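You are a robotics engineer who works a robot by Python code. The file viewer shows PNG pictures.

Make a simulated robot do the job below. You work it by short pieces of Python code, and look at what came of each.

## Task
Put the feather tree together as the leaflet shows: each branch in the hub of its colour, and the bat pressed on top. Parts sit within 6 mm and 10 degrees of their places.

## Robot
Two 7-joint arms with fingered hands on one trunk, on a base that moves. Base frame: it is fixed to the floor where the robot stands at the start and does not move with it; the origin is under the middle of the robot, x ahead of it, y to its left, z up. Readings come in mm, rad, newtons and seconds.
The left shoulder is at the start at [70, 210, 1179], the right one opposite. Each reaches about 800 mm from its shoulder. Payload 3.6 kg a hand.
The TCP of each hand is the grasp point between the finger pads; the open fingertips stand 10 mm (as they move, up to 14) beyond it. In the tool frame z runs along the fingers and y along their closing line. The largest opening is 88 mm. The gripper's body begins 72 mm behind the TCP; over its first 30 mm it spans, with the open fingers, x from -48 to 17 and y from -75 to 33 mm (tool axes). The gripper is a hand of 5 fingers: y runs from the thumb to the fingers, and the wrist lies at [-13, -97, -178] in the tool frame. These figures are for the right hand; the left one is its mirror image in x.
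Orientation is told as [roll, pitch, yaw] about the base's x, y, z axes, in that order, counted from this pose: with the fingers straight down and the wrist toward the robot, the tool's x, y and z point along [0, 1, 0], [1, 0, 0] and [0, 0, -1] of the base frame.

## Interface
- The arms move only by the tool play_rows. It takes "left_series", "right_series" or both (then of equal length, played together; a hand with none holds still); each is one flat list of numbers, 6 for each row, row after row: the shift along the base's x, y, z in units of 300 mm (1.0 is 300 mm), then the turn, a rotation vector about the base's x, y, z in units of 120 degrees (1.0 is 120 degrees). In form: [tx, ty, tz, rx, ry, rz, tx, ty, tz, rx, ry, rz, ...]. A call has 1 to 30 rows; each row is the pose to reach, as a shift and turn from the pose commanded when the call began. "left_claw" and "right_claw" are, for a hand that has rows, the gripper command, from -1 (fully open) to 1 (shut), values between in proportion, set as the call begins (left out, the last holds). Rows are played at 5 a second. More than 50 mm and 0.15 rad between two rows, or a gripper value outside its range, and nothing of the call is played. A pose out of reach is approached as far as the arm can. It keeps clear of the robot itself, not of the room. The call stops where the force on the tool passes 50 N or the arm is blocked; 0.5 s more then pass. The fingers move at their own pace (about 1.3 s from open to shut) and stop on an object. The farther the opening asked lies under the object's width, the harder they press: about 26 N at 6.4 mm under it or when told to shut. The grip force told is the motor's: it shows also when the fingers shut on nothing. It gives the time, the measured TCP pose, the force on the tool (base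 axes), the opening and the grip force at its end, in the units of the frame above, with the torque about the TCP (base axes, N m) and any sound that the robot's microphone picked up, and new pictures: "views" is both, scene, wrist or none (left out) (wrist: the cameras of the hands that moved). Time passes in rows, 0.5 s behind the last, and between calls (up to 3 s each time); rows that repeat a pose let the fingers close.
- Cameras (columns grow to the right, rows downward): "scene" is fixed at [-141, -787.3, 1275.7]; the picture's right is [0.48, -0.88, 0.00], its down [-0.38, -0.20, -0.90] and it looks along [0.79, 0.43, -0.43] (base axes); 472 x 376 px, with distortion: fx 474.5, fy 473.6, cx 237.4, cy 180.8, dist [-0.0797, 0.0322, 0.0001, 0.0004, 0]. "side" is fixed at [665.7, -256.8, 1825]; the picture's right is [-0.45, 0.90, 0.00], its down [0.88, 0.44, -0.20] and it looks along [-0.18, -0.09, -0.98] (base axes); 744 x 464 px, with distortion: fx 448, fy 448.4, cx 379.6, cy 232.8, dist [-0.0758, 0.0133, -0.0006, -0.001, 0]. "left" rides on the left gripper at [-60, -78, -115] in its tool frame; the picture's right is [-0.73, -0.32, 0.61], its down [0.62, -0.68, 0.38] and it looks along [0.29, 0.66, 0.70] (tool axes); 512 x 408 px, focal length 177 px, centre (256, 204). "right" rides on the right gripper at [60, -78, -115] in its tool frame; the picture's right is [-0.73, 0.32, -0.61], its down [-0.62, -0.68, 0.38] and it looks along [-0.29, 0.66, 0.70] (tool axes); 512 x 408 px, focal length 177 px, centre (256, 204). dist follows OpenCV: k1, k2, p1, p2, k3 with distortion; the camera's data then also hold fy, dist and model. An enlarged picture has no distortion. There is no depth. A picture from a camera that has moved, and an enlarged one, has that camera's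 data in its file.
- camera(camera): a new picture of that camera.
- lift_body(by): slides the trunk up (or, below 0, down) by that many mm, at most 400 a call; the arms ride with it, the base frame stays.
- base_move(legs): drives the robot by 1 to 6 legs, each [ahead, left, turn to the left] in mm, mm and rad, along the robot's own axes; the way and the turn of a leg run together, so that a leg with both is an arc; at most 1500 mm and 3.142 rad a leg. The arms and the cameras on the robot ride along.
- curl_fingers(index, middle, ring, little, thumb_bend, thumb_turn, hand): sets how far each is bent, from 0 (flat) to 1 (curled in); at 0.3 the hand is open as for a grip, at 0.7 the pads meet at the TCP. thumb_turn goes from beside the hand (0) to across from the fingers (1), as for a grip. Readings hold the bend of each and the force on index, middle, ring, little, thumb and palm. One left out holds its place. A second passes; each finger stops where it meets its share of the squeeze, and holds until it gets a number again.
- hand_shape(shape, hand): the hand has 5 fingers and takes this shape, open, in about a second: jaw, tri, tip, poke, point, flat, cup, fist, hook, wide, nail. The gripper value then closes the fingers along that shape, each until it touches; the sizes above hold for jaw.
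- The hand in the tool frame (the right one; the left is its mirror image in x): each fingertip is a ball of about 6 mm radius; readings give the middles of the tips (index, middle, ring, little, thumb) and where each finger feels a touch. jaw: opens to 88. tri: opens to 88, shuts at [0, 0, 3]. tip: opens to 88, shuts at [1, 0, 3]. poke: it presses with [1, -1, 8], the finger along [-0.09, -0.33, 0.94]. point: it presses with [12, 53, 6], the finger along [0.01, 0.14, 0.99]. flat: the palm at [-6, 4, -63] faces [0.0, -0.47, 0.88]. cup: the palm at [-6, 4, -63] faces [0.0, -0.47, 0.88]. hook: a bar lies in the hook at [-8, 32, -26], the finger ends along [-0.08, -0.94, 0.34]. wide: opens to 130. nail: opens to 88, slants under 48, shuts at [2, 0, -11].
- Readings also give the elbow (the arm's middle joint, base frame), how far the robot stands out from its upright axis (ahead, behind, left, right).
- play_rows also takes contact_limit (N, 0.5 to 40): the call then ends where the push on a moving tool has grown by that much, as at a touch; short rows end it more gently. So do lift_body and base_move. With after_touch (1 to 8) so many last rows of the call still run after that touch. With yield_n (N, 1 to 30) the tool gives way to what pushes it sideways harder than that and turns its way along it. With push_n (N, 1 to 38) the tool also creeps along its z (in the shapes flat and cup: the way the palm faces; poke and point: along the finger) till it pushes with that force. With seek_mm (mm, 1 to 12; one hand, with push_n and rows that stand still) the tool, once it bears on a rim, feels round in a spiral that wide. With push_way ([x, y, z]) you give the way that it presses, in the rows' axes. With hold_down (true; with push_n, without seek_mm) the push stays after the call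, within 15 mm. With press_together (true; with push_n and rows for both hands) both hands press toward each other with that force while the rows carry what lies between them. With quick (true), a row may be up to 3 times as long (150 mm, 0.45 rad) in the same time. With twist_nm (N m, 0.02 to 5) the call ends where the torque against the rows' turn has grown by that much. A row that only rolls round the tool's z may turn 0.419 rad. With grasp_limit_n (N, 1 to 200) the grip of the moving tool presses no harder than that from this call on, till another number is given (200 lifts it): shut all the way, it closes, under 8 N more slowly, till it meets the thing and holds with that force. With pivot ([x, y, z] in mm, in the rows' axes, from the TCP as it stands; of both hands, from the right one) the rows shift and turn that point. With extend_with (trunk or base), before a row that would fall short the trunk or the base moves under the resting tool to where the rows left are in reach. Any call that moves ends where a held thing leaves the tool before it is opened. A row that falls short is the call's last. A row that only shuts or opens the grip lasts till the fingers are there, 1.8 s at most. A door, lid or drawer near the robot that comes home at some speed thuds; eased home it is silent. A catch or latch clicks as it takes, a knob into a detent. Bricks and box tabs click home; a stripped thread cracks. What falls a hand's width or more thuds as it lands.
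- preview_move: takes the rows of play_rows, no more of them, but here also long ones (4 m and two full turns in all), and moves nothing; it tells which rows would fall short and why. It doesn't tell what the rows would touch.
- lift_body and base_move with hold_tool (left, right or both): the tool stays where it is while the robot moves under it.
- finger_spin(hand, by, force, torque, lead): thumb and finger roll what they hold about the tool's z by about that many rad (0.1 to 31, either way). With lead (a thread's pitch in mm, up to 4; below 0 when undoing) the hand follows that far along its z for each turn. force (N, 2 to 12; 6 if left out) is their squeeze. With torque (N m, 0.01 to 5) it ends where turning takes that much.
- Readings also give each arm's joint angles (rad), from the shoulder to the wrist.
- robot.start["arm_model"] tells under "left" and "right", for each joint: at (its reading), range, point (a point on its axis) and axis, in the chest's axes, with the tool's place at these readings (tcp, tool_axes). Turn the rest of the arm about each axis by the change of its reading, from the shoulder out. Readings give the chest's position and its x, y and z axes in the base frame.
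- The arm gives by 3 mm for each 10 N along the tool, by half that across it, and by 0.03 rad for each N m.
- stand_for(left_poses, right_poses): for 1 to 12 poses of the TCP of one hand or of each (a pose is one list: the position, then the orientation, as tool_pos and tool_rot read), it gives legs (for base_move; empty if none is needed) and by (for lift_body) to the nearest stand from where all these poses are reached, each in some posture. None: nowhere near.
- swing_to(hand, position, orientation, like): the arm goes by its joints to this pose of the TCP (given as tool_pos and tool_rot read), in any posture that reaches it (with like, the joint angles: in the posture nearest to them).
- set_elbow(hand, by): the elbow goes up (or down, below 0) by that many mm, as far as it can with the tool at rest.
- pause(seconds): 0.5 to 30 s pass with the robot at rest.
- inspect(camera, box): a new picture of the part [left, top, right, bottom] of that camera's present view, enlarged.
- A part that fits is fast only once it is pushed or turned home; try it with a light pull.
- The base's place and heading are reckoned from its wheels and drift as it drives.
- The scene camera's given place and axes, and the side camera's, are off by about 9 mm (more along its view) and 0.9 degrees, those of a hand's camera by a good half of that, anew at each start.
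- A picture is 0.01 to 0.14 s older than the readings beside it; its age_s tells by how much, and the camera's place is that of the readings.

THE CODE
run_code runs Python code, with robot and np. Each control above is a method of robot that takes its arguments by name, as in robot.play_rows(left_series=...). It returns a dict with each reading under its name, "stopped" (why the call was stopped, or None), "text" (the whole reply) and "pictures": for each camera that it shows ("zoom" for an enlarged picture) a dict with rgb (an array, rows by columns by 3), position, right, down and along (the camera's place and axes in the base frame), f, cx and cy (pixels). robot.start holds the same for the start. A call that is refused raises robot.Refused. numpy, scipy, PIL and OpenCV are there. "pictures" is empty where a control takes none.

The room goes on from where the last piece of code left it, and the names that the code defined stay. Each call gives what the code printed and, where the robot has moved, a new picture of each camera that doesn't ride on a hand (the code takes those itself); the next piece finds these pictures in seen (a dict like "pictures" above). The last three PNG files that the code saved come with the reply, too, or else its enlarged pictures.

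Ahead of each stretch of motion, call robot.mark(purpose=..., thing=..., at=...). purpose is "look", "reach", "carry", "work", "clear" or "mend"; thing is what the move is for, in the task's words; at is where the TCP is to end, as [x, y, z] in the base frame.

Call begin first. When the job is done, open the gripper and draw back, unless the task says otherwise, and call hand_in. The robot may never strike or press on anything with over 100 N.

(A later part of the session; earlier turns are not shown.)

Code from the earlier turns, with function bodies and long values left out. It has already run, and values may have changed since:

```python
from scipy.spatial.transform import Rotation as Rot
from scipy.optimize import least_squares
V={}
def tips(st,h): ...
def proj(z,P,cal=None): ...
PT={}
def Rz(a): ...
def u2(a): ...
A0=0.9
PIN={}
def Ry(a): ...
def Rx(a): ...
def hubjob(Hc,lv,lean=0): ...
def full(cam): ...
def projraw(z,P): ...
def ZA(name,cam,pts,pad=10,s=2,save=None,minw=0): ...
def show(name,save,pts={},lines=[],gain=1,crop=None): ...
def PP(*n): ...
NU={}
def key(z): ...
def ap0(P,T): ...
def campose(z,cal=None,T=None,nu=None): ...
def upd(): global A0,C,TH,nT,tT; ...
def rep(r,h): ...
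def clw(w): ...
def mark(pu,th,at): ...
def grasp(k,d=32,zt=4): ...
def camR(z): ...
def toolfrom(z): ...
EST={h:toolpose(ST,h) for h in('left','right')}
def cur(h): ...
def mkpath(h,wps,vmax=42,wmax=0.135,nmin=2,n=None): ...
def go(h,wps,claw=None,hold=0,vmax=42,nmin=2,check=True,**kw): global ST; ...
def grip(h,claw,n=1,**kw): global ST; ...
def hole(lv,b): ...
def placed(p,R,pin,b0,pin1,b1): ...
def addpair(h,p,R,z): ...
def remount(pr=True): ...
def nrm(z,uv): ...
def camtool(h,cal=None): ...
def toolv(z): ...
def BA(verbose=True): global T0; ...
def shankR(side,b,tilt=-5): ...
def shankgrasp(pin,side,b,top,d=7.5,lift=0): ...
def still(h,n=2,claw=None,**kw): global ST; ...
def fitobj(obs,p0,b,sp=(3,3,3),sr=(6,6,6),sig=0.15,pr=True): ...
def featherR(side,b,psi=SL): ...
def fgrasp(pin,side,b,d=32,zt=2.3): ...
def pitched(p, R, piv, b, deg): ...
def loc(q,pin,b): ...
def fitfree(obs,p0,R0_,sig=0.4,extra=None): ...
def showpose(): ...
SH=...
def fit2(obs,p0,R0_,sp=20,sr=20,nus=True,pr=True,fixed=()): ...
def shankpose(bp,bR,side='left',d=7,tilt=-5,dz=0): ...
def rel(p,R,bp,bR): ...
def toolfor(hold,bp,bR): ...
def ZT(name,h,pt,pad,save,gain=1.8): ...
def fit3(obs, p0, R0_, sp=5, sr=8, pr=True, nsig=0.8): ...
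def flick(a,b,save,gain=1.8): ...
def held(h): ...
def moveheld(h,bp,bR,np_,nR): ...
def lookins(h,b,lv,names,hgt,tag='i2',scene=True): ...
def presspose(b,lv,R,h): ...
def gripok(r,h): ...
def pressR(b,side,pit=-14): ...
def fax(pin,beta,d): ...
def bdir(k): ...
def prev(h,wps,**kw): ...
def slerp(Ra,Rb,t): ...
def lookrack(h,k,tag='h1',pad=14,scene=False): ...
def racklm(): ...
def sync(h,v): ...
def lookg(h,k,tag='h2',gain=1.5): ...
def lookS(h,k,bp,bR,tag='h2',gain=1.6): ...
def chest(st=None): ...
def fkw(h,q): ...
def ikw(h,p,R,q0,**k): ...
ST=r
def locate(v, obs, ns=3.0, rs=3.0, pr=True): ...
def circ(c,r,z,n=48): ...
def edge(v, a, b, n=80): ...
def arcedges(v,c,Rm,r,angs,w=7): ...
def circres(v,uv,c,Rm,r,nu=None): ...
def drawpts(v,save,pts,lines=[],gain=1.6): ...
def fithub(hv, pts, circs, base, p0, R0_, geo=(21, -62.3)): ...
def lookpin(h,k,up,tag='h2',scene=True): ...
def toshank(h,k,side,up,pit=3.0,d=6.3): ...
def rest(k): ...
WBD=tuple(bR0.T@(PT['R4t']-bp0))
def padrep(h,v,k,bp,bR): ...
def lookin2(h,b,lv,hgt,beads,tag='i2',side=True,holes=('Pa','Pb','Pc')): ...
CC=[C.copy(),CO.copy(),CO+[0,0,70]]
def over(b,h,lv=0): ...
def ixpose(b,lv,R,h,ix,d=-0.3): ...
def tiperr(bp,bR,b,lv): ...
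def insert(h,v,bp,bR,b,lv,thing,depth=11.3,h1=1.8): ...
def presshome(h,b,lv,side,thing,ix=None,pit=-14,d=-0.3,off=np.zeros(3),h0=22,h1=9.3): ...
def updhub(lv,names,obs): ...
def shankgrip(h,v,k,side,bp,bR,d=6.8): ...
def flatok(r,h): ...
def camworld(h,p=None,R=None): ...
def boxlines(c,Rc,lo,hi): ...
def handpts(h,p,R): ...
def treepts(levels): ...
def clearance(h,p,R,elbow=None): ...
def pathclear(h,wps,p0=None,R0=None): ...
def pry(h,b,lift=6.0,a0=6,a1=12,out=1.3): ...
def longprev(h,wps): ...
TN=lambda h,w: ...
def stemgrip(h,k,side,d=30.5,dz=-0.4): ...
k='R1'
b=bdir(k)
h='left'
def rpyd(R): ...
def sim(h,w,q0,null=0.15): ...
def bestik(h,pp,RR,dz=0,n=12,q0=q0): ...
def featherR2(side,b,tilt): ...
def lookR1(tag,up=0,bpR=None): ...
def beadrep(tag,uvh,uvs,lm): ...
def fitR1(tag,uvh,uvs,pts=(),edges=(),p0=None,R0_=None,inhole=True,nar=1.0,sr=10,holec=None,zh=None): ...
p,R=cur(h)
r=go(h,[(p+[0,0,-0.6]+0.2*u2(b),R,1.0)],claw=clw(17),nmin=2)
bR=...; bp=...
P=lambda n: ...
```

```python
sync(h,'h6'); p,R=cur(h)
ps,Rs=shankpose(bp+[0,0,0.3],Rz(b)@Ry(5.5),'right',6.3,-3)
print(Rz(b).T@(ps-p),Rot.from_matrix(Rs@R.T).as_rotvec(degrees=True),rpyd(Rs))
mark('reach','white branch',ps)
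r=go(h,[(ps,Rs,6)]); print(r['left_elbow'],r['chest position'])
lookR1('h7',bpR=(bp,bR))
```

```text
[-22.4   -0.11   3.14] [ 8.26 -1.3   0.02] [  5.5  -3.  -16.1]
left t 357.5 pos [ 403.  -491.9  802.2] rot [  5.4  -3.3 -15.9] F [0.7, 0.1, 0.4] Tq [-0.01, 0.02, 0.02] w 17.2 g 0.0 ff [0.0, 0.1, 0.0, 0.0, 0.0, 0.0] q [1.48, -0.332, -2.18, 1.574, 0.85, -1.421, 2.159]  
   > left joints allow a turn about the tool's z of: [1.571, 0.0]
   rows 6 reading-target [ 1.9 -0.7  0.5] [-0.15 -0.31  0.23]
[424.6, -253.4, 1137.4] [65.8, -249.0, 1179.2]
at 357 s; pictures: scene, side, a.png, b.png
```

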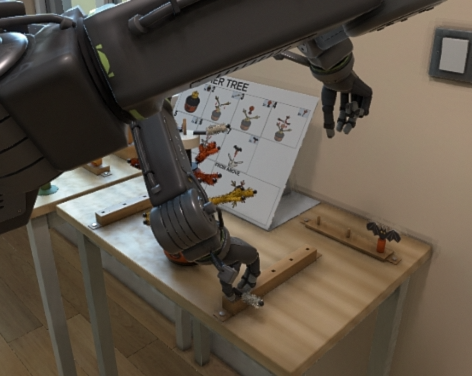

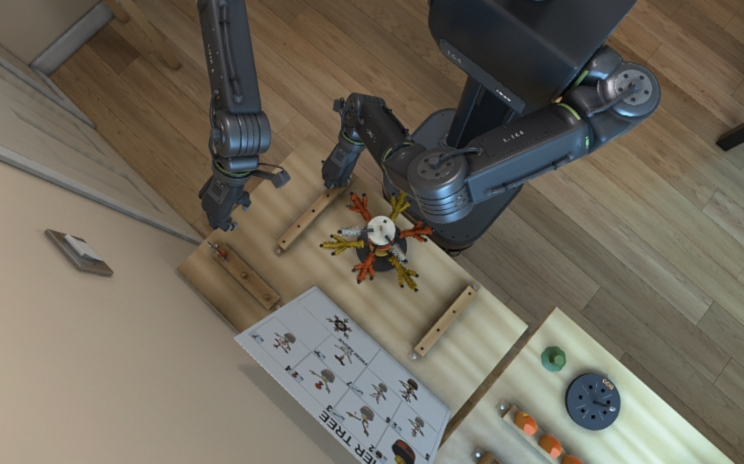

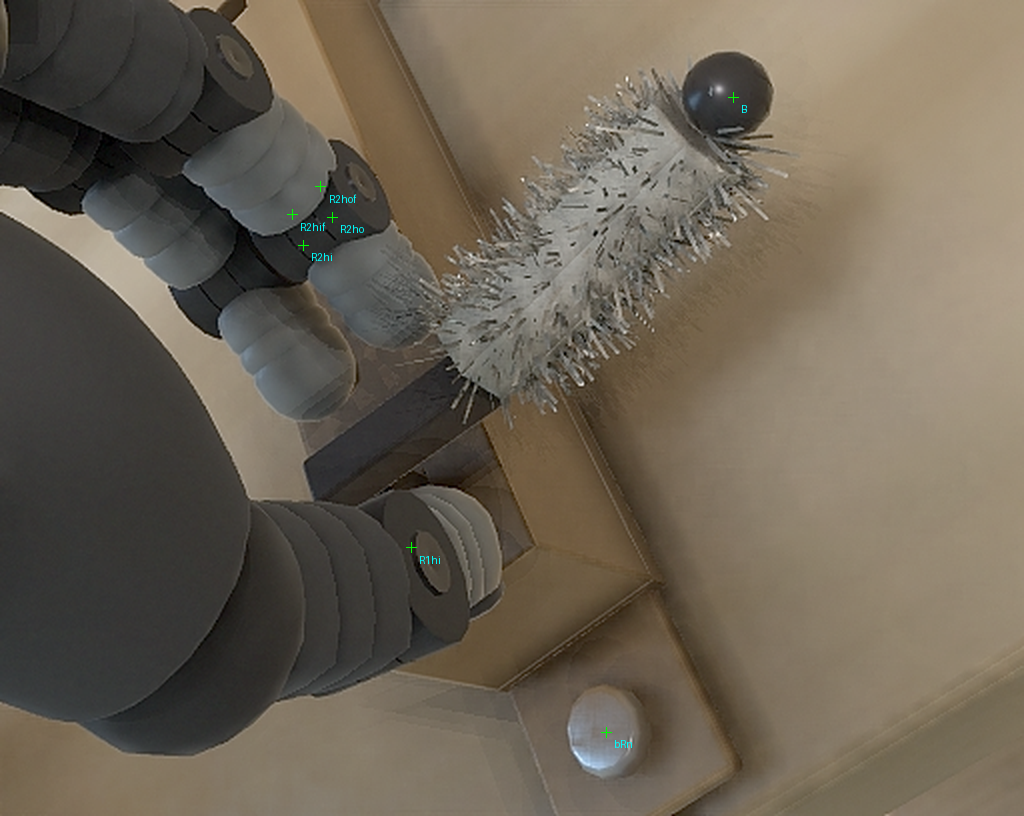

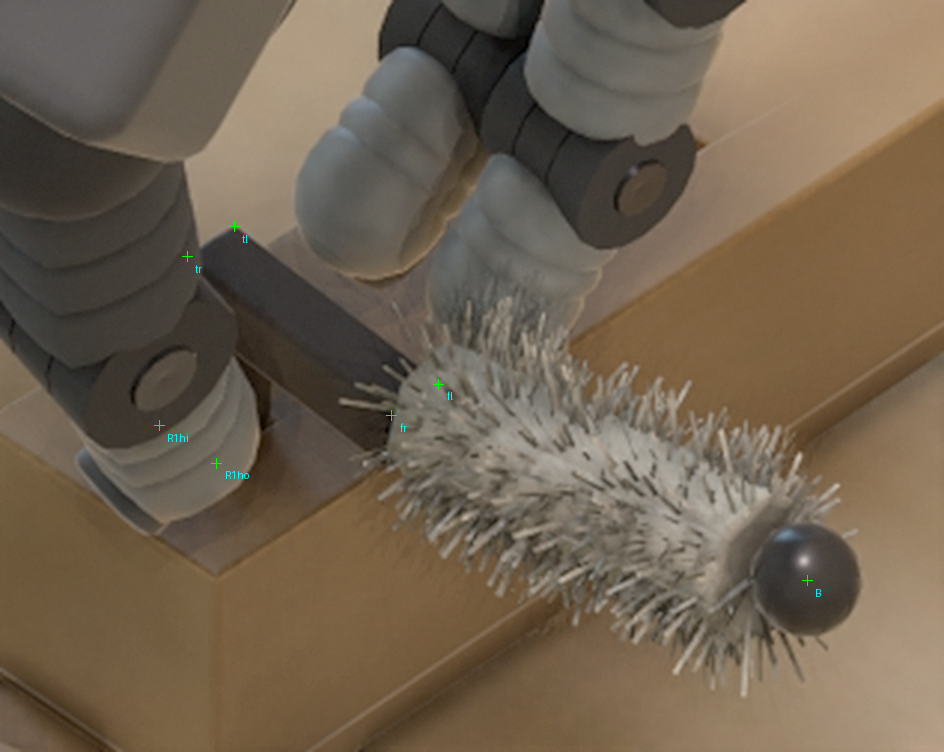

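```python
locate('h7',[('bRn',(601,731)),(bp+bR@WBD,(728,95)),(bp+bR@SH['tl'],(303,461))],ns=1.2,rs=1.5)
padrep(h,'h7',k,bp,bR)
p,R=toolv(V['h7']); tt=p+np.array(ST[h+'_fingertips'])@R.T
show('h7s','b.png',{'I':tt[0],'M':tt[1],'T':tt[4]},gain=1.6)
print(ST[h+'_fingertips'])
```

```text
nu [ 0.5  0.2  0.1 -0.1  0.2 -0.4] res [ 0.3 -0.2 -0.2 -0.1 -0.1  0.4] tool [ 401.49 -491.68  800.79]
raise [ 1.82 -0.29 11.22]
I [13.8 14.8 -0.7]
M [-0.7 14.1 -1.1]
T [  6.4 -14.3  -2.4]
[[-7.1, 14.2, 3.1], [7.4, 13.6, 3.1], [20.2, -6.5, -46.0], [30.5, -6.9, -51.6], [0.5, -14.9, 3.6]]
at 357 s; pictures: b.png
```

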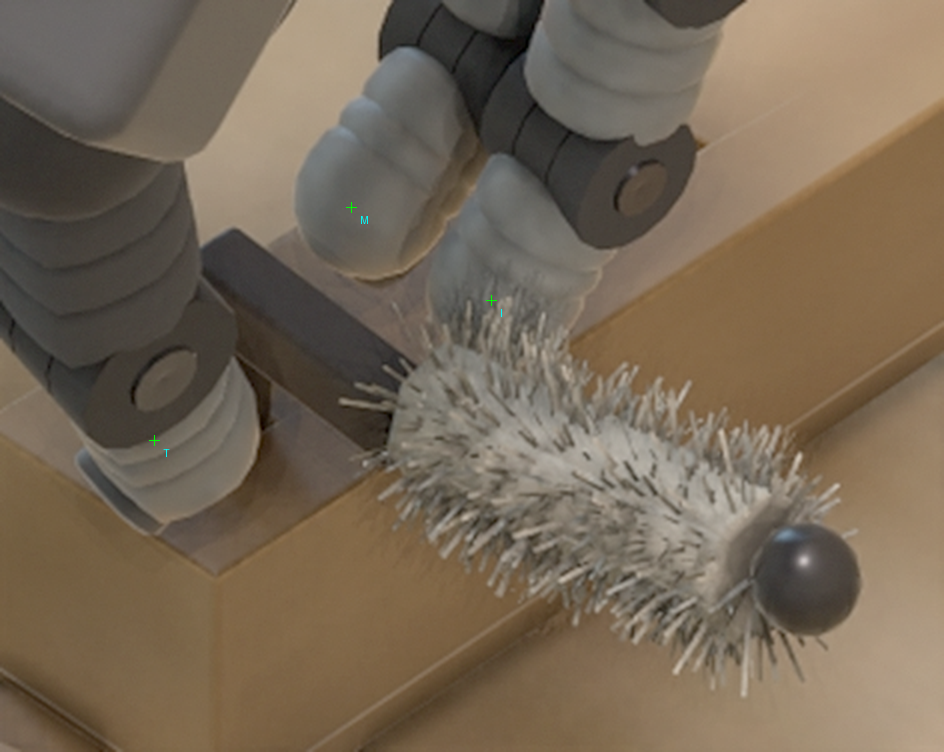

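```python
sync(h,'h7'); p,R=cur(h); pr0=np.array(ST[h+'_tool_pos'])
mark('reach','white branch',p+[0,0,1])
r=go(h,[(p+[0,0,1.0]-0.3*u2(b),R,2)],nmin=2,claw=clw(12)); print('moved',np.array(r[h+'_tool_pos'])-pr0)
r=still(h,3,claw=1,grasp_limit_n=10); ok=flatok(r,h); print(ok)
lookR1('h8',bpR=(bp,bR))
```

```text
left t 358.6 pos [ 402.2 -490.6  802.5] rot [  5.4  -3.3 -15.9] F [-1.0, -0.4, 0.7] Tq [0.03, -0.03, -0.01] w 10.6 g 0.1 ff [0.0, 0.1, 0.0, 0.0, 0.1, 0.0] q [1.482, -0.33, -2.178, 1.581, 0.85, -1.424, 2.162]  
   > left joints allow a turn about the tool's z of: [1.571, 0.0]
   rows 2 reading-target [0.6 0.8 0.7] [-0.15 -0.31  0.23]
moved [-0.8  1.3  0.3]
left t 360.1 pos [ 402.1 -490.8  802.4] rot [  5.4  -3.3 -15.9] F [-0.4, -1.0, 0.1] Tq [-0.03, 0.01, -0.04] w 0.2 g 9.7 ff [5.0, 4.6, 0.0, 0.0, 9.5, 0.1] q [1.482, -0.33, -2.178, 1.581, 0.85, -1.424, 2.162]  
   > left joints allow a turn about the tool's z of: [1.571, 0.0]
   tips [[-7.0, 6.7, 3.7], [7.5, 6.3, 2.5], [21.7, -6.3, -50.3], [30.4, -7.4, -55.7], [-0.1, -6.0, 1.6]] touch [[-7.4, 2.1, 2.7], [8.1, 1.9, 2.8], None, None, [0.4, -2.6, 3.2]] meanF [-0.02, -0.19, 0.22]
touch-tip [[-0.4, -4.6, -1.0], [0.6, -4.4, 0.3], [0.5, 3.4, 1.6]]
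True
at 360 s; pictures: scene, side, a.png, b.png
```

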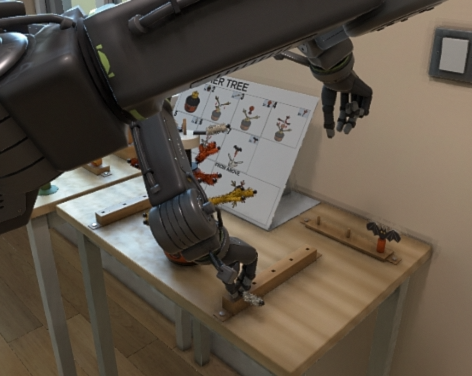

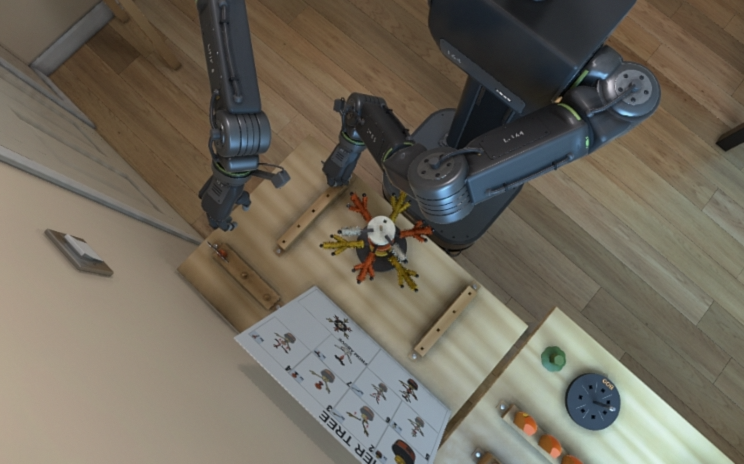

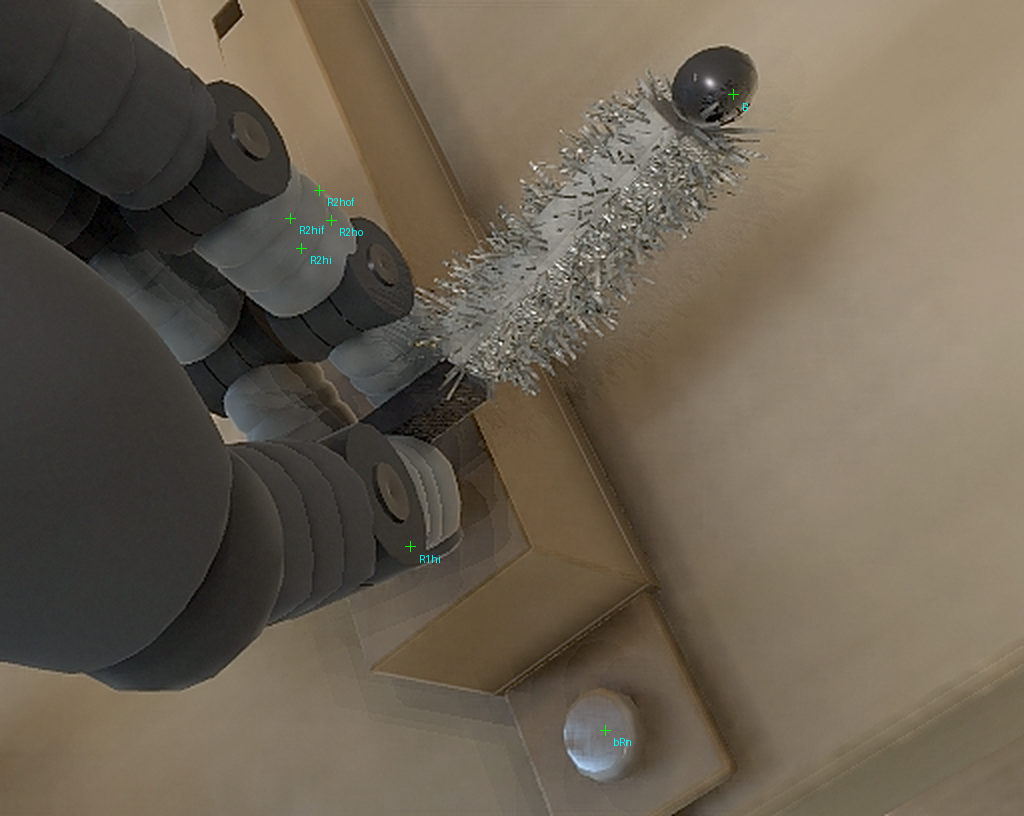

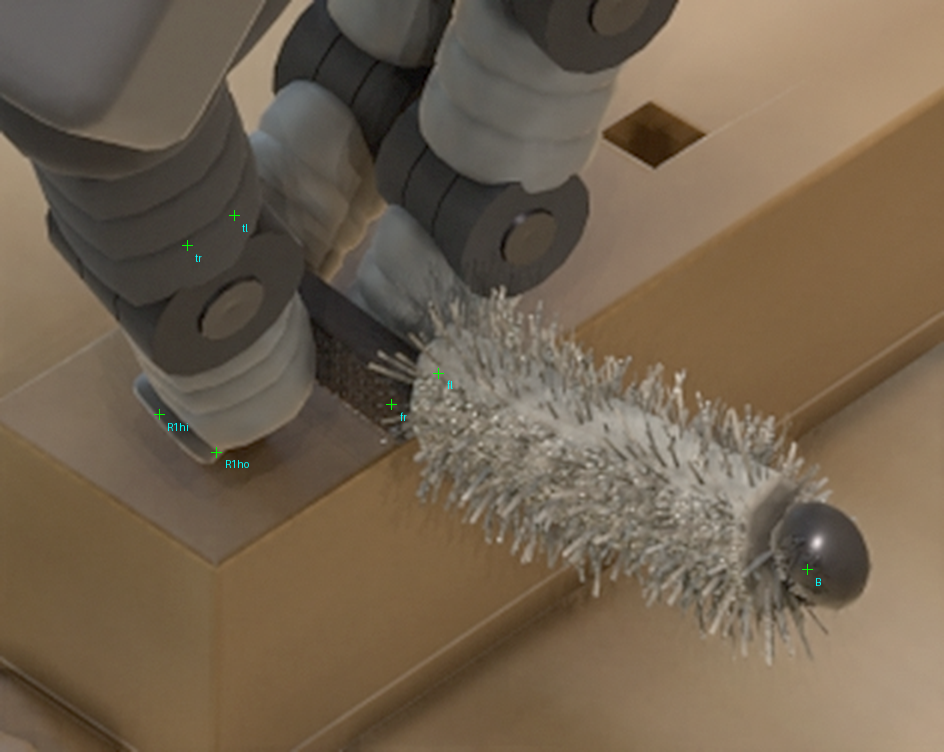

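```python
c3=np.mean([PT['R3'+n] for n in('hi','ho','hif','hof')],0)
B=beadrep('h8',(715,86),(820,555),[('bRn',(598,735)),(c3,(228,18))])
SH['bjr']=(-2.6,-2.6,-2.6)
bp,bR=fitR1('h8',(715,86),(820,555),edges=[('h8s','tl','fl',(310,272),0.35),('h8s','tl','fl',(412,348),0.35),('h8','tl','fl',(360,420),0.35),('h8','tl','fl',(441,363),0.35),('h8','bjr','bfr',(430,442),0.35),('h8','bjr','bfr',(488,402),0.35),('h8s','bjr','bfr',(316,380),0.4),('h8s','bjr','bfr',(385,430),0.4)],p0=bp,R0_=bR,nar=0.62,sr=5)
padrep(h,'h8',k,bp,bR); sync(h,'h8'); p,R=cur(h); HOLD=rel(p,R,bp,bR)
bo=180+A0
pt_,Rt_=toolfor(HOLD,over(bo,7,2),Rz(bo)); print(pt_,rpyd(Rt_))
```

```text
nu [ 0.8 -0.3  0.4  0.   0.2 -0.1] res [ 0.1 -0.2  0.1  0.1] tool [ 400.92 -490.52  801.06]
bead [61.23  0.9  18.01] miss [array([0.1, 0.2]), array([ 0.2, -0.2])]
I [14.32  6.17  8.41]
M [-0.    5.64 10.94]
T [ 7.64 -6.66 10.47]
bead in tool [-52.77   1.98 -10.52]
origin [ 403.8  -485.23  799.95] ypr [-106.14    6.79   -2.87] sd [0.8  0.29 0.86 3.   0.73 1.29] 
 res [ 0.   0.2 -0.   0.1  0.3  0.8  0.7  0.3 -1.  -1.2 -0.4  0.1 -0.4 -0. ]
raise [ 1.82  0.58 11.27]
I [12.7  5.7 -1.1]
M [-1.8  5.1 -0.3]
T [ 5.9 -7.2 -0.5]
[ 486.32 -325.25 1033.12] [ -1.3  -5.8 -88.4]
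at 360 s; pictures: none, as the robot has not moved
```

```python
p1=p+[-0.3,-1.0,14]
def carrypath(p1,R,pt_,Rt_):
    return [(p1+[-5,0,40],slerp(R,Rt_,0.04),22),(np.array([385,-465,965.]),slerp(R,Rt_,0.3),40),(np.array([420,-385,1050.]),slerp(R,Rt_,0.68),40),(pt_+[-9,-3,20],Rt_,25),(pt_,Rt_,10)]
w=carrypath(p1,R,pt_,Rt_)
o=sim('left',[(p1,R,7)]+w,np.array(ST['left_joint angles']),0.1)
for x in o[::2]+[o[-1]]: print(x)
Y=mkpath(h,[(p1,R,7)]+w); print(len(Y)); print(robot.preview_move(left_series=[float(v) for v in Y.ravel()])['text'][:300])
```

```text
((np.float64(81.0), 'forearm', 'hub2'), array([ 401., -491.,  802.]), array([ 423., -258., 1139.]), np.float64(0.01), np.float64(0.0), array([ 1.49, -0.34, -2.19,  1.57,  0.87, -1.4 ,  2.16]))
((np.float64(73.2), 'palm', 'L1_-120'), array([ 400., -492.,  820.]), array([ 423., -261., 1159.]), np.float64(0.02), np.float64(0.0), array([ 1.56, -0.35, -2.18,  1.6 ,  0.92, -1.4 ,  2.17]))
((np.float64(54.6), 'palm', 'L1_-120'), array([ 394., -491.,  865.]), array([ 425., -257., 1205.]), np.float64(0.05), np.float64(0.0), array([ 1.72, -0.33, -2.13,  1.73,  1.  , -1.36,  2.16]))
((np.float64(59.9), 'finger', 'L1_-120'), array([ 386., -474.,  939.]), array([ 433., -219., 1280.]), np.float64(0.18), np.float64(0.0001), array([ 1.96, -0.2 , -2.04,  1.98,  1.04, -1.23,  2.06]))
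((np.float64(74.0), 'finger', 'L1_-120'), array([ 390., -445.,  999.]), array([ 444., -150., 1327.]), np.float64(0.34), np.float64(0.0), array([ 2.11,  0.04, -1.98,  2.17,  1.04, -1.06,  1.84]))
((np.float64(95.3), 'finger', 'L1_-120'), array([ 411., -400., 1044.]), array([ 451.,  -51., 1339.]), np.float64(0.22), np.float64(0.0), array([ 2.18,  0.36, -1.97,  2.29,  1.11, -0.83,  1.44]))
((np.float64(63.7), 'finger', 'hub2'), array([ 440., -361., 1052.]), array([ 449.,   26., 1315.]), np.float64(0.24), np.float64(0.0), array([ 2.16,  0.61, -2.03,  2.27,  1.36, -0.6 ,  0.8 ]))
((np.float64(36.4), 'finger', 'peg'), array([ 475., -330., 1053.]), array([ 450.,   71., 1270.]), np.float64(0.37), np.float64(0.0), array([ 2.01,  0.79, -1.94,  2.14,  1.83, -0.63, -0.  ]))
((np.float64(24.2), 'finger', 'peg'), array([ 485., -326., 1042.]), array([ 454.,   76., 1249.]), np.float64(0.4), np.float64(0.0), array([ 1.92,  0.82, -1.87,  2.11,  1.81, -0.67, -0.05]))
((np.float64(16.8), 'finger', 'peg'), array([ 486., -325., 1033.]), array([ 457.,   77., 1235.]), np.float64(0.4), np.float64(0.0), array([ 1.85,  0.83, -1.82,  2.11,  1.76, -0.69, -0.04]))
((np.float64(16.8), 'finger', 'peg'), array([ 486., -325., 1033.]), array([ 457.,   77., 1235.]), np.float64(0.4), np.float64(0.0), array([ 1.85,  0.83, -1.82,  2.11,  1.76, -0.69, -0.04]))
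19
every row is in reach
left fingertips at the last pose, as now bent (base frame): [[480.0, -332.0, 1032.0], [495.0, -331.0, 1033.0], [509.0, -313.0, 1085.0], [518.0, -312.0, 1089.0], [487.0, -320.0, 1032.0]]
at 360 s; pictures: scene, side
```

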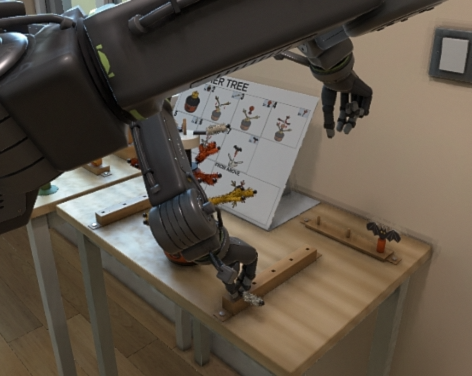

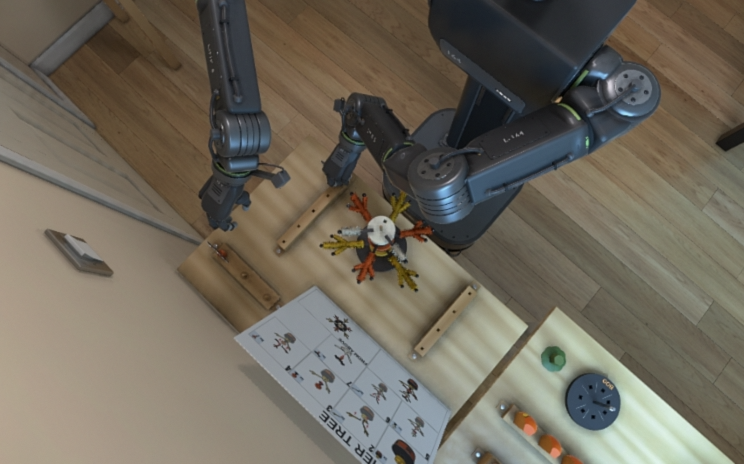

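```python
mark('carry','white branch',pt_-[0,0,19])
r=go(h,[(p1,R,6)]); ok=flatok(r,h)
if ok:
    r=go(h,w); print(flatok(r,h), r['left_elbow'])
    def lookQa(tag,hgt):
        bq,bRq=over(bo,hgt,2),Rz(bo); nar=np.array([1,.63,1]); t=tips(ST,h)
        M={n:bq+bRq@(np.array(SH[n])*nar) for n in('tl','fl','pl','pol','por','pt')}|{n:PT[n] for n in('Qa','Qb','Qc')}|{'B':bq+bRq@WBD}
        ZA(tag,h,[bq+bRq@WBD,PT['Qa'],PT['Qb'],CC[2]+60*u2(-60),t[0],t[4]],10,2); show(tag,'a.png',M,gain=1.5)
        ZA(tag+'s','scene',[bq+[0,0,-14],bq+bRq@WBD,PT['Qb']],5,2); show(tag+'s','b.png',M,gain=1.6)
        ZA(tag+'t','side',[bq+bRq@WBD,CC[2]],12,1); show(tag+'t','c.png',M,gain=1.2)
        return bq,bRq
    bq,bRq=lookQa('i2',7)
else: lookR1('h9',bpR=(bp+[0,0,14],bR))
```

```text
left t 361.3 pos [ 401.5 -490.6  817.4] rot [  5.4  -3.3 -15.8] F [0.4, 1.1, -0.1] Tq [0.01, 0.01, 0.01] w 0.2 g 10.0 ff [5.0, 5.0, 0.1, 0.0, 9.9, 0.0] q [1.545, -0.337, -2.166, 1.616, 0.902, -1.421, 2.175]  
   > left joints allow a turn about the tool's z of: [1.571, 0.0]
   rows 4 reading-target [0.9 0.9 2.3] [-0.15 -0.31  0.28]
touch-tip [[-0.1, -3.2, -1.1], [0.6, -3.9, 0.8], [0.3, 3.6, 1.9]]
at 361 s; pictures: scene, side, a.png, b.png
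```

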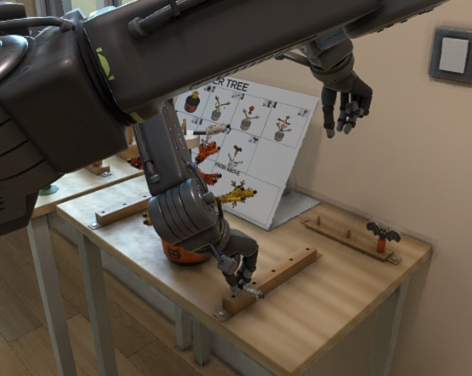

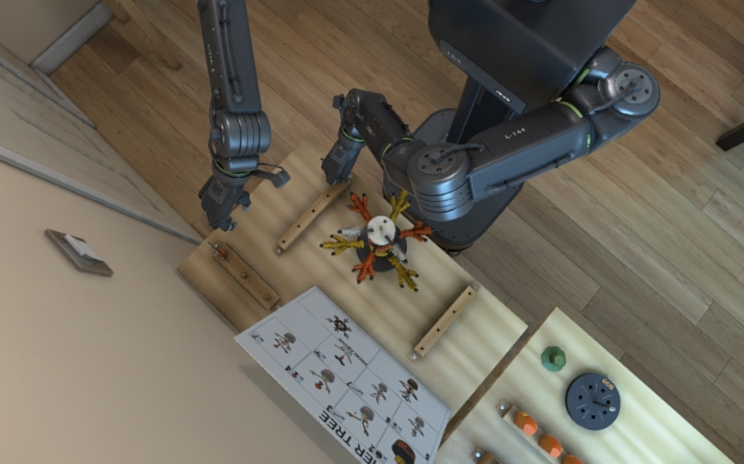

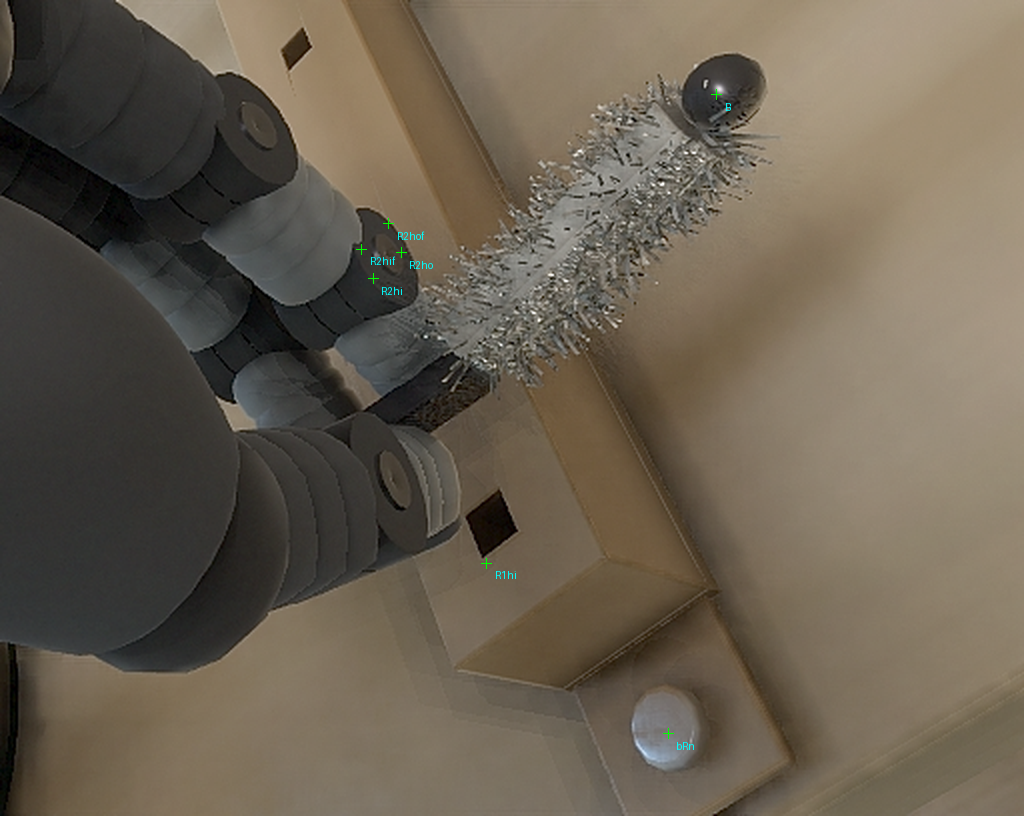

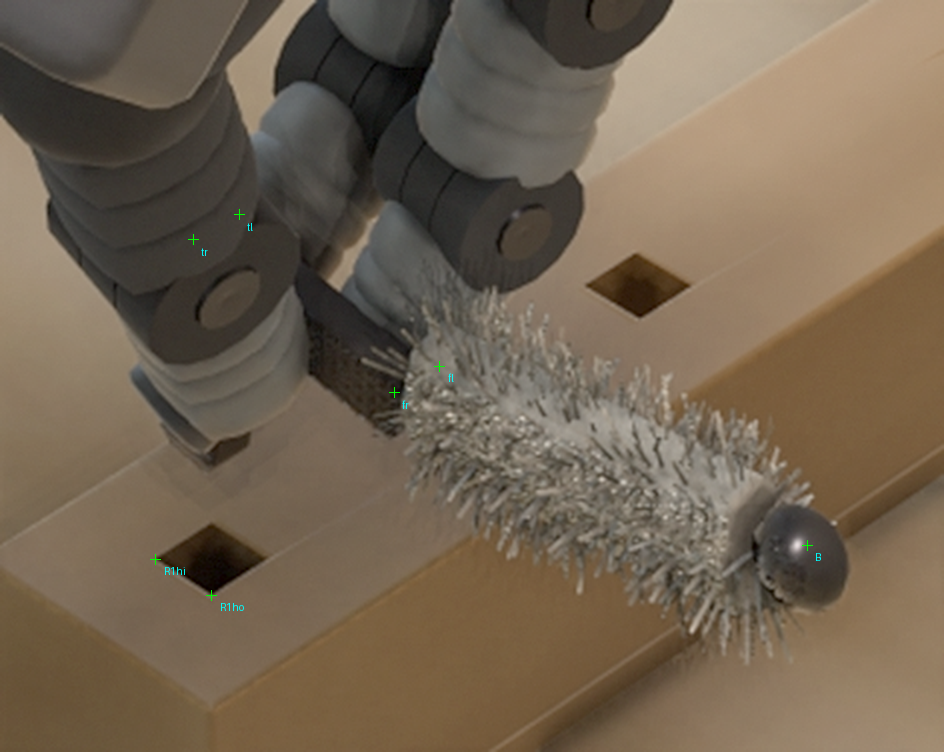

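```python
def lookQa(tag,hgt):
    bq,bRq=over(bo,hgt,2),Rz(bo); nar=np.array([1,.63,1]); t=tips(ST,h)
    M={n:bq+bRq@(np.array(SH[n])*nar) for n in('tl','fl','pl','pol','por','pt')}|{n:PT[n] for n in('Qa','Qb','Qc')}|{'B':bq+bRq@WBD}
    ZA(tag,h,[bq+bRq@WBD,PT['Qa'],PT['Qb'],CC[2]+60*u2(-60),t[0],t[4]],10,2); show(tag,'a.png',M,gain=1.5)
    ZA(tag+'s','scene',[bq+[0,0,-14],bq+bRq@WBD,PT['Qb']],5,2); show(tag+'s','b.png',M,gain=1.6)
    ZA(tag+'t','side',[bq+bRq@WBD,CC[2]],12,1); show(tag+'t','c.png',M,gain=1.2)
    return bq,bRq
EST[h]=(cur(h)[0]+[0,0,0.7],cur(h)[1])
mark('carry','white branch',pt_-[0,0,19])
r=go(h,w); print(flatok(r,h), r['left_elbow'])
bq,bRq=lookQa('i2',7)
```

```text
left t 365.0 pos [ 486.7 -324.6 1035.5] rot [ -1.6  -5.8 -88. ] F [0.7, 0.0, -0.2] Tq [-0.03, -0.02, 0.0] w 0.2 g 10.0 ff [4.8, 4.6, 0.1, 0.0, 9.5, 0.0] q [1.909, 0.827, -1.878, 2.119, 1.794, -0.658, -0.045]  
   > left joints allow a turn about the tool's z of: [1.571, -3.316]
   rows 17 reading-target [0.4 0.6 2.4] [-0.03  0.29  0.37]
touch-tip [[-1.0, -3.6, -0.5], [-0.5, -3.5, -0.3], [-0.7, 3.8, 1.4]]
True [450.3, 78.6, 1244.7]
at 365 s; pictures: scene, side, a.png, b.png, c.png
```

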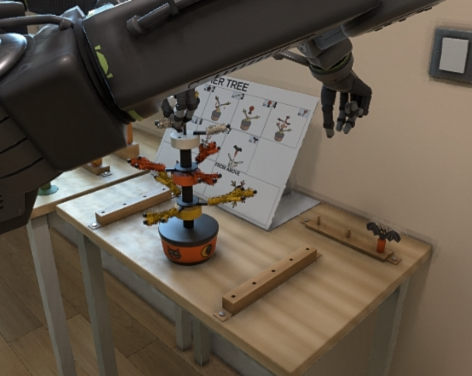

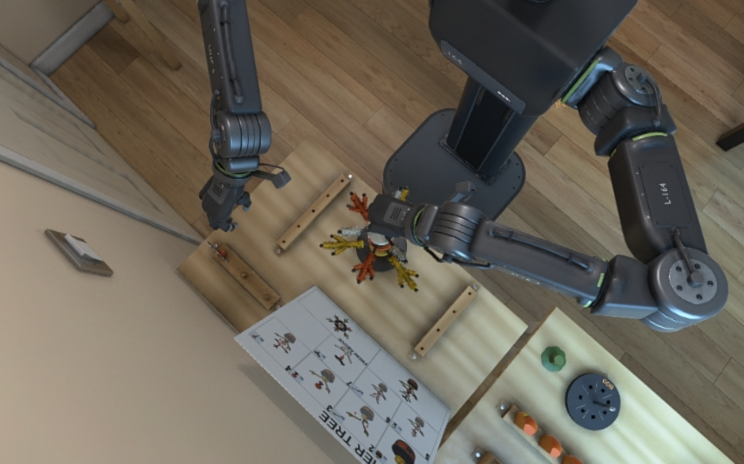

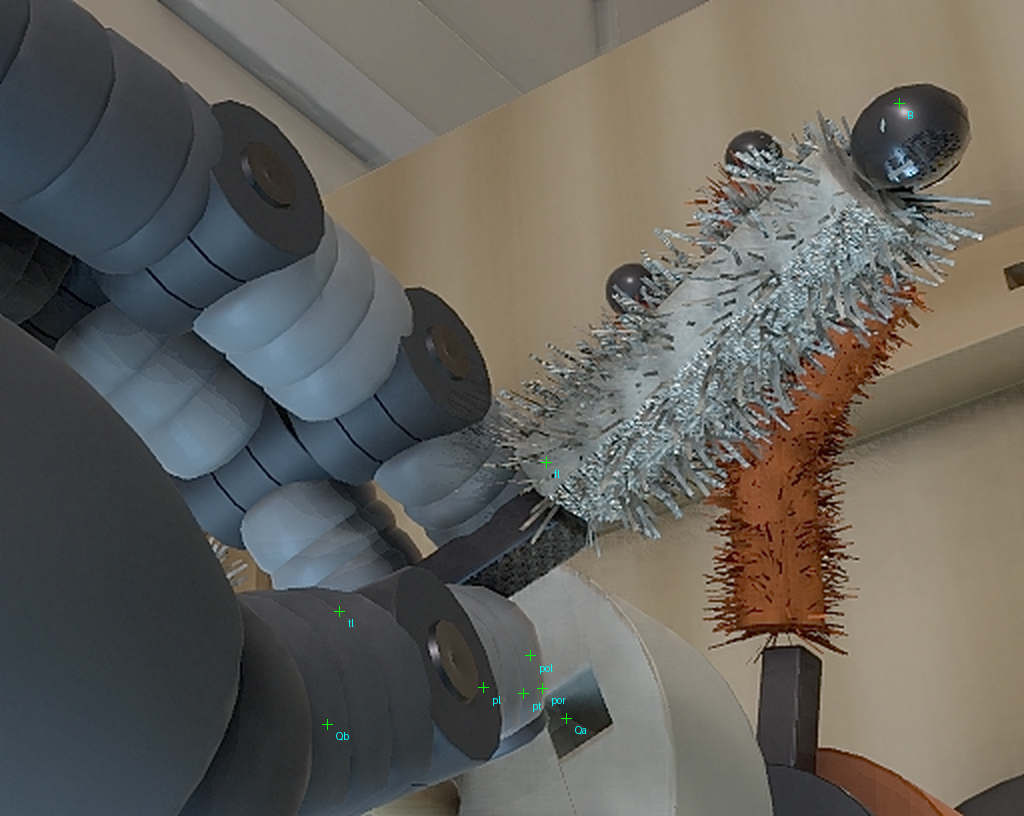

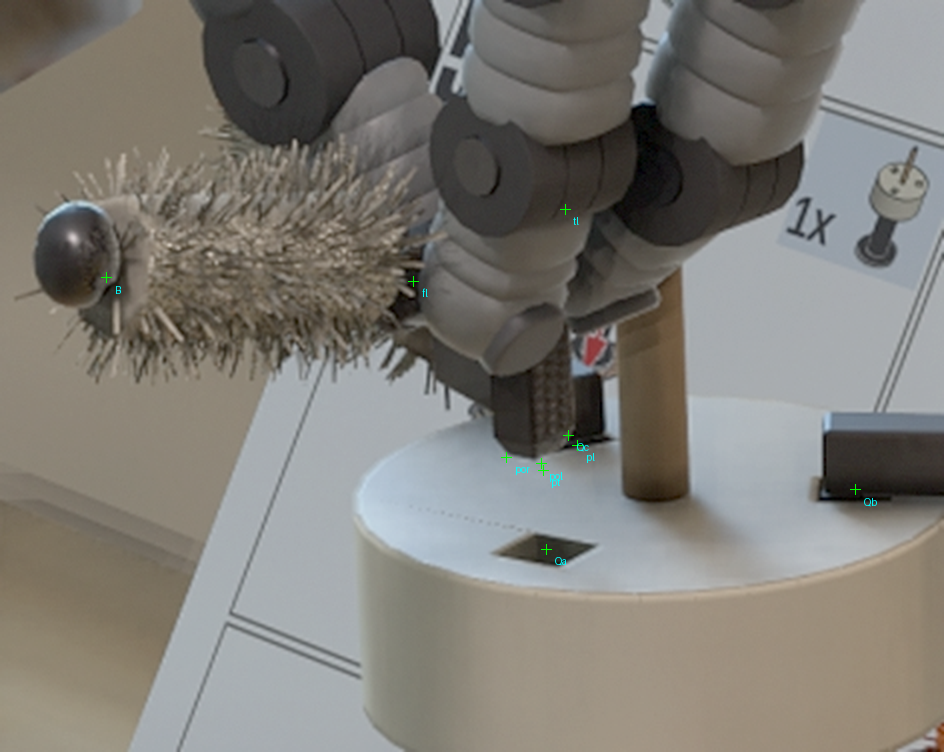

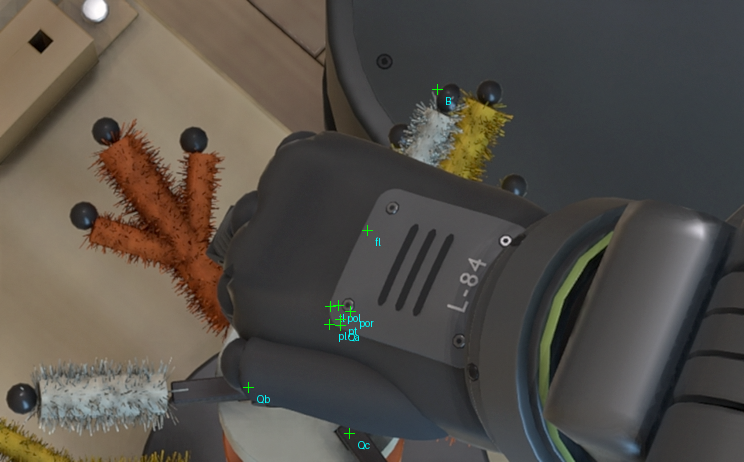

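```python
ZA('i2z','scene',[PT['Qa']+[0,0,8]],12,2); nar=np.array([1,.63,1])
show('i2z','b.png',{n:PT[n] for n in('Qa',)},gain=1.8)
```

```text
at 365 s; pictures: b.png
```

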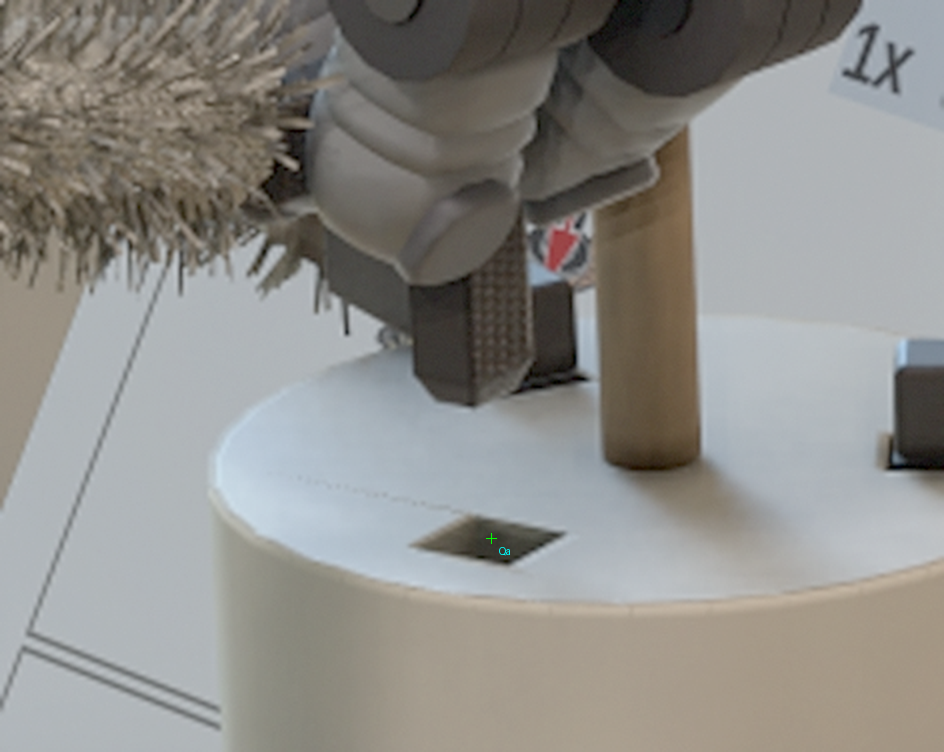

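```python
def fit4(tag,obs,edges,p0,R0_,sp=4,sr=8,nsig=1.2):
    kk=key(V[tag])
    def pose(x): return p0+x[:3],R0_@Rot.from_rotvec(x[3:6],degrees=True).as_matrix()
    def f(x):
        p,R=pose(x); nv=np.array([1,0.68+x[6],1]); nu=dict(NU); nu[kk]=x[7:13]*[1,1,1,.001,.001,.001]
        r=[x[:3]/sp,x[3:6]/sr,[x[6]/0.15],x[7:13]/[nsig,nsig,nsig,2,2,2]]
        for o in obs:
            v,m,uv=o[:3]; sg=o[3] if len(o)>3 else 0.2
            P=PT[m] if isinstance(m,str) and m in PT else p+R@(np.array(SH[m] if isinstance(m,str) else m,float)*nv)
            c,Rc=campose(V[v],None,None,nu); q=(P-c)@Rc; r.append((q[:2]-nrm(V[v],uv)*q[2])/sg)
        for v,m0,m1,uv,sg in edges:
            c,Rc=campose(V[v],None,None,nu); d=Rc@np.r_[nrm(V[v],uv),1]; a=p+R@(np.array(SH[m0])*nv); e=R@((np.array(SH[m1])-SH[m0])*nv); n=np.cross(d,e); r.append([(a-c)@n/np.linalg.norm(n)/sg])
        return np.concatenate(r)
    s=least_squares(f,np.zeros(13)); p,R=pose(s.x); J=np.linalg.inv(s.jac.T@s.jac); NU[kk]=s.x[7:13]*[1,1,1,.001,.001,.001]
    print('origin',p,'tip',p+R@SH['pt'],'ypr',Rot.from_matrix(R).as_euler('ZYX',degrees=True),'narrow',round(0.68+s.x[6],2),'nu',s.x[7:].round(1),'sd',np.sqrt(np.diag(J))[:6],'\n res',s.fun[13:].round(1)); return p,R
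obs=[('i2','Qa',(576,712)),('i2',WBD,(911,137),0.35),('i2s',WBD,(78,254),0.35),('i2t',WBD,(449,97),0.7),('i2z','por',(414,371),0.3),('i2z','pol',(474,383),0.3),('i2z','pl',(534,361),0.3),('i2z','col',(474,407),0.3),('i2z','cor',(436,399),0.4),('i2z','cl',(517,390),0.4)]
ed=[('i2','tl','fl',(420,564),0.35),('i2','tl','fl',(530,492),0.35),('i2','bjr','bfr',(510,598),0.35),('i2','bjr','bfr',(585,548),0.35),('i2z','jor','por',(410,290),0.25),('i2z','jol','pol',(471,285),0.25),('i2z','jl','pl',(526,250),0.3)]
bp,bR=fit4('i2',obs,ed,bq,bRq); print('tiperr',tiperr(bp,bR,bo,2)); padrep(h,'i2',k,bp,bR)
nar=np.array([1,.68,1]); P=lambda n: bp+bR@(np.array(SH[n])*nar)
M={n:P(n) for n in('tl','fl','pl','pol','por','pt')}|{'Qa':PT['Qa'],'B':bp+bR@WBD}
show('i2','a.png',M,lines=[[P('tl'),P('fl')],[P('bjr'),P('bfr')]],gain=1.5); show('i2z','b.png',M,lines=[[P('jor'),P('por')],[P('jol'),P('pol')],[P('jl'),P('pl')]],gain=1.8)
```

```text
origin [ 493.35 -324.82 1032.49] tip [ 493.4  -324.86 1012.69] ypr [179.24   0.13   0.11] narrow 0.76 nu [-0.8  0.3 -0.5 -0.3 -0.3  0.1] sd [0.32 0.37 0.17 1.39 0.29 0.72] 
 res [-0.1  0.3  0.1 -0.2 -0.1 -0.  -0.2  0.6  0.3  0.4  0.2  0.4 -0.6 -0.5  0.3  0.  -0.2 -0.  -0.4 -0.2 -0.2 -0.5  0.1  0.3 -0.4  0.2  0.1]
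tiperr [-1.38 -1.63  8.11]
raise [-176.92   43.03  243.81]
I [12.3  4.7 -0.8]
M [-1.7  4.8 -2.2]
T [ 5.3 -5.8 -0.8]
at 365 s; pictures: a.png, b.png
```

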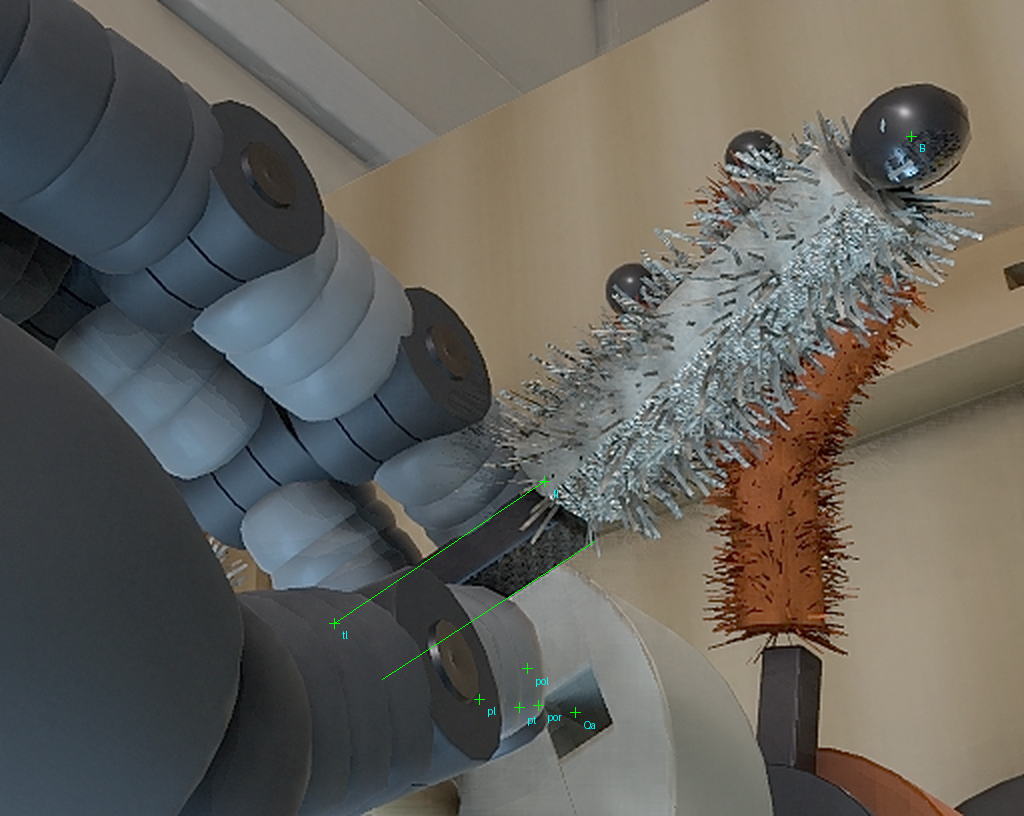

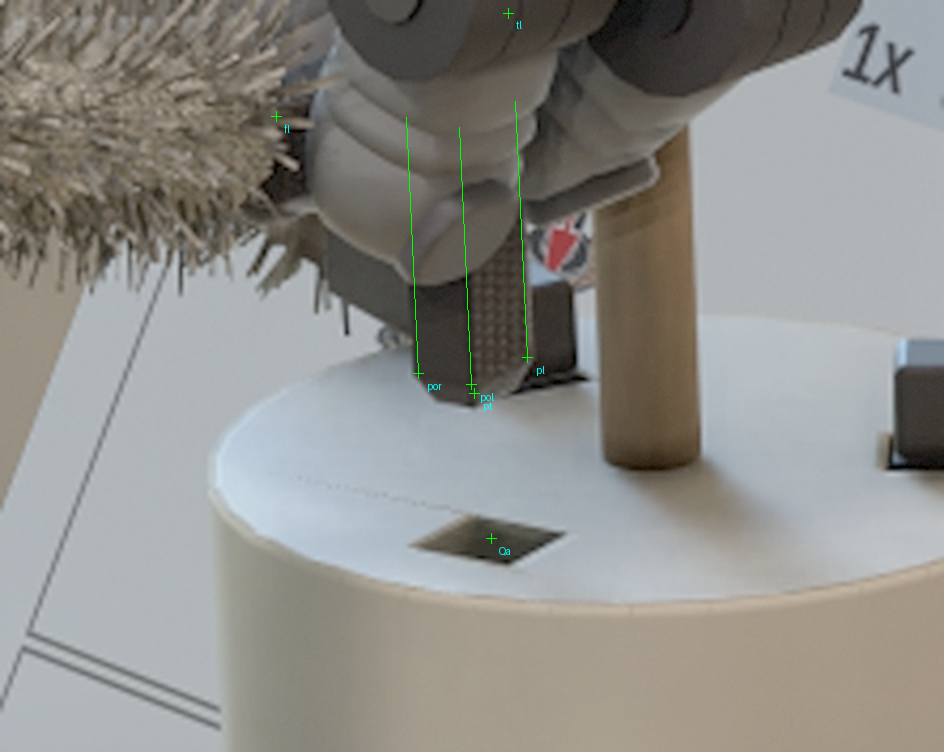

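```python
print(PT['Qa']-(CC[2]+17*u2(bo)))
sync(h,'i2'); p1,R1=moveheld(h,bp,bR,over(bo,2.6,2),Rz(bo))
mark('carry','white branch',p1-[0,0,14])
r=go(h,[(p1,R1,2.5)],contact_limit=4); flatok(r,h)
bq,bRq=lookQa('i3',2.6)
ZA('i3z','scene',[PT['Qa']+[0,0,6]],12,2); show('i3z','c.png',{n:PT[n] for n in('Qa',)},gain=1.8)
ZA('i3t','side',[bq+bRq@WBD,CC[2]],12,1); z=V['i3t']; print(proj(z,bq+bRq@WBD))
```

```text
[ 0.08  0.03 -0.06]
left t 366.2 pos [ 485.6 -326.9 1028.7] rot [ -1.8  -6.  -86.3] F [-0.6, 0.3, -1.2] Tq [-0.02, -0.03, -0.01] w 0.2 g 10.1 ff [4.8, 4.6, 0.0, 0.1, 9.5, 0.1] q [1.911, 0.817, -1.897, 2.129, 1.74, -0.637, 0.023]  
   > left joints allow a turn about the tool's z of: [1.745, -3.316]
   rows 4 reading-target [-0.2 -0.8  0.2] [-0.27  0.32  0.11]
touch-tip [[-0.6, -3.2, 0.9], [-0.2, -2.9, -1.5], [-0.4, 3.5, 1.1]]
[437.78  88.36]
at 366 s; pictures: scene, side, a.png, b.png, c.png
```

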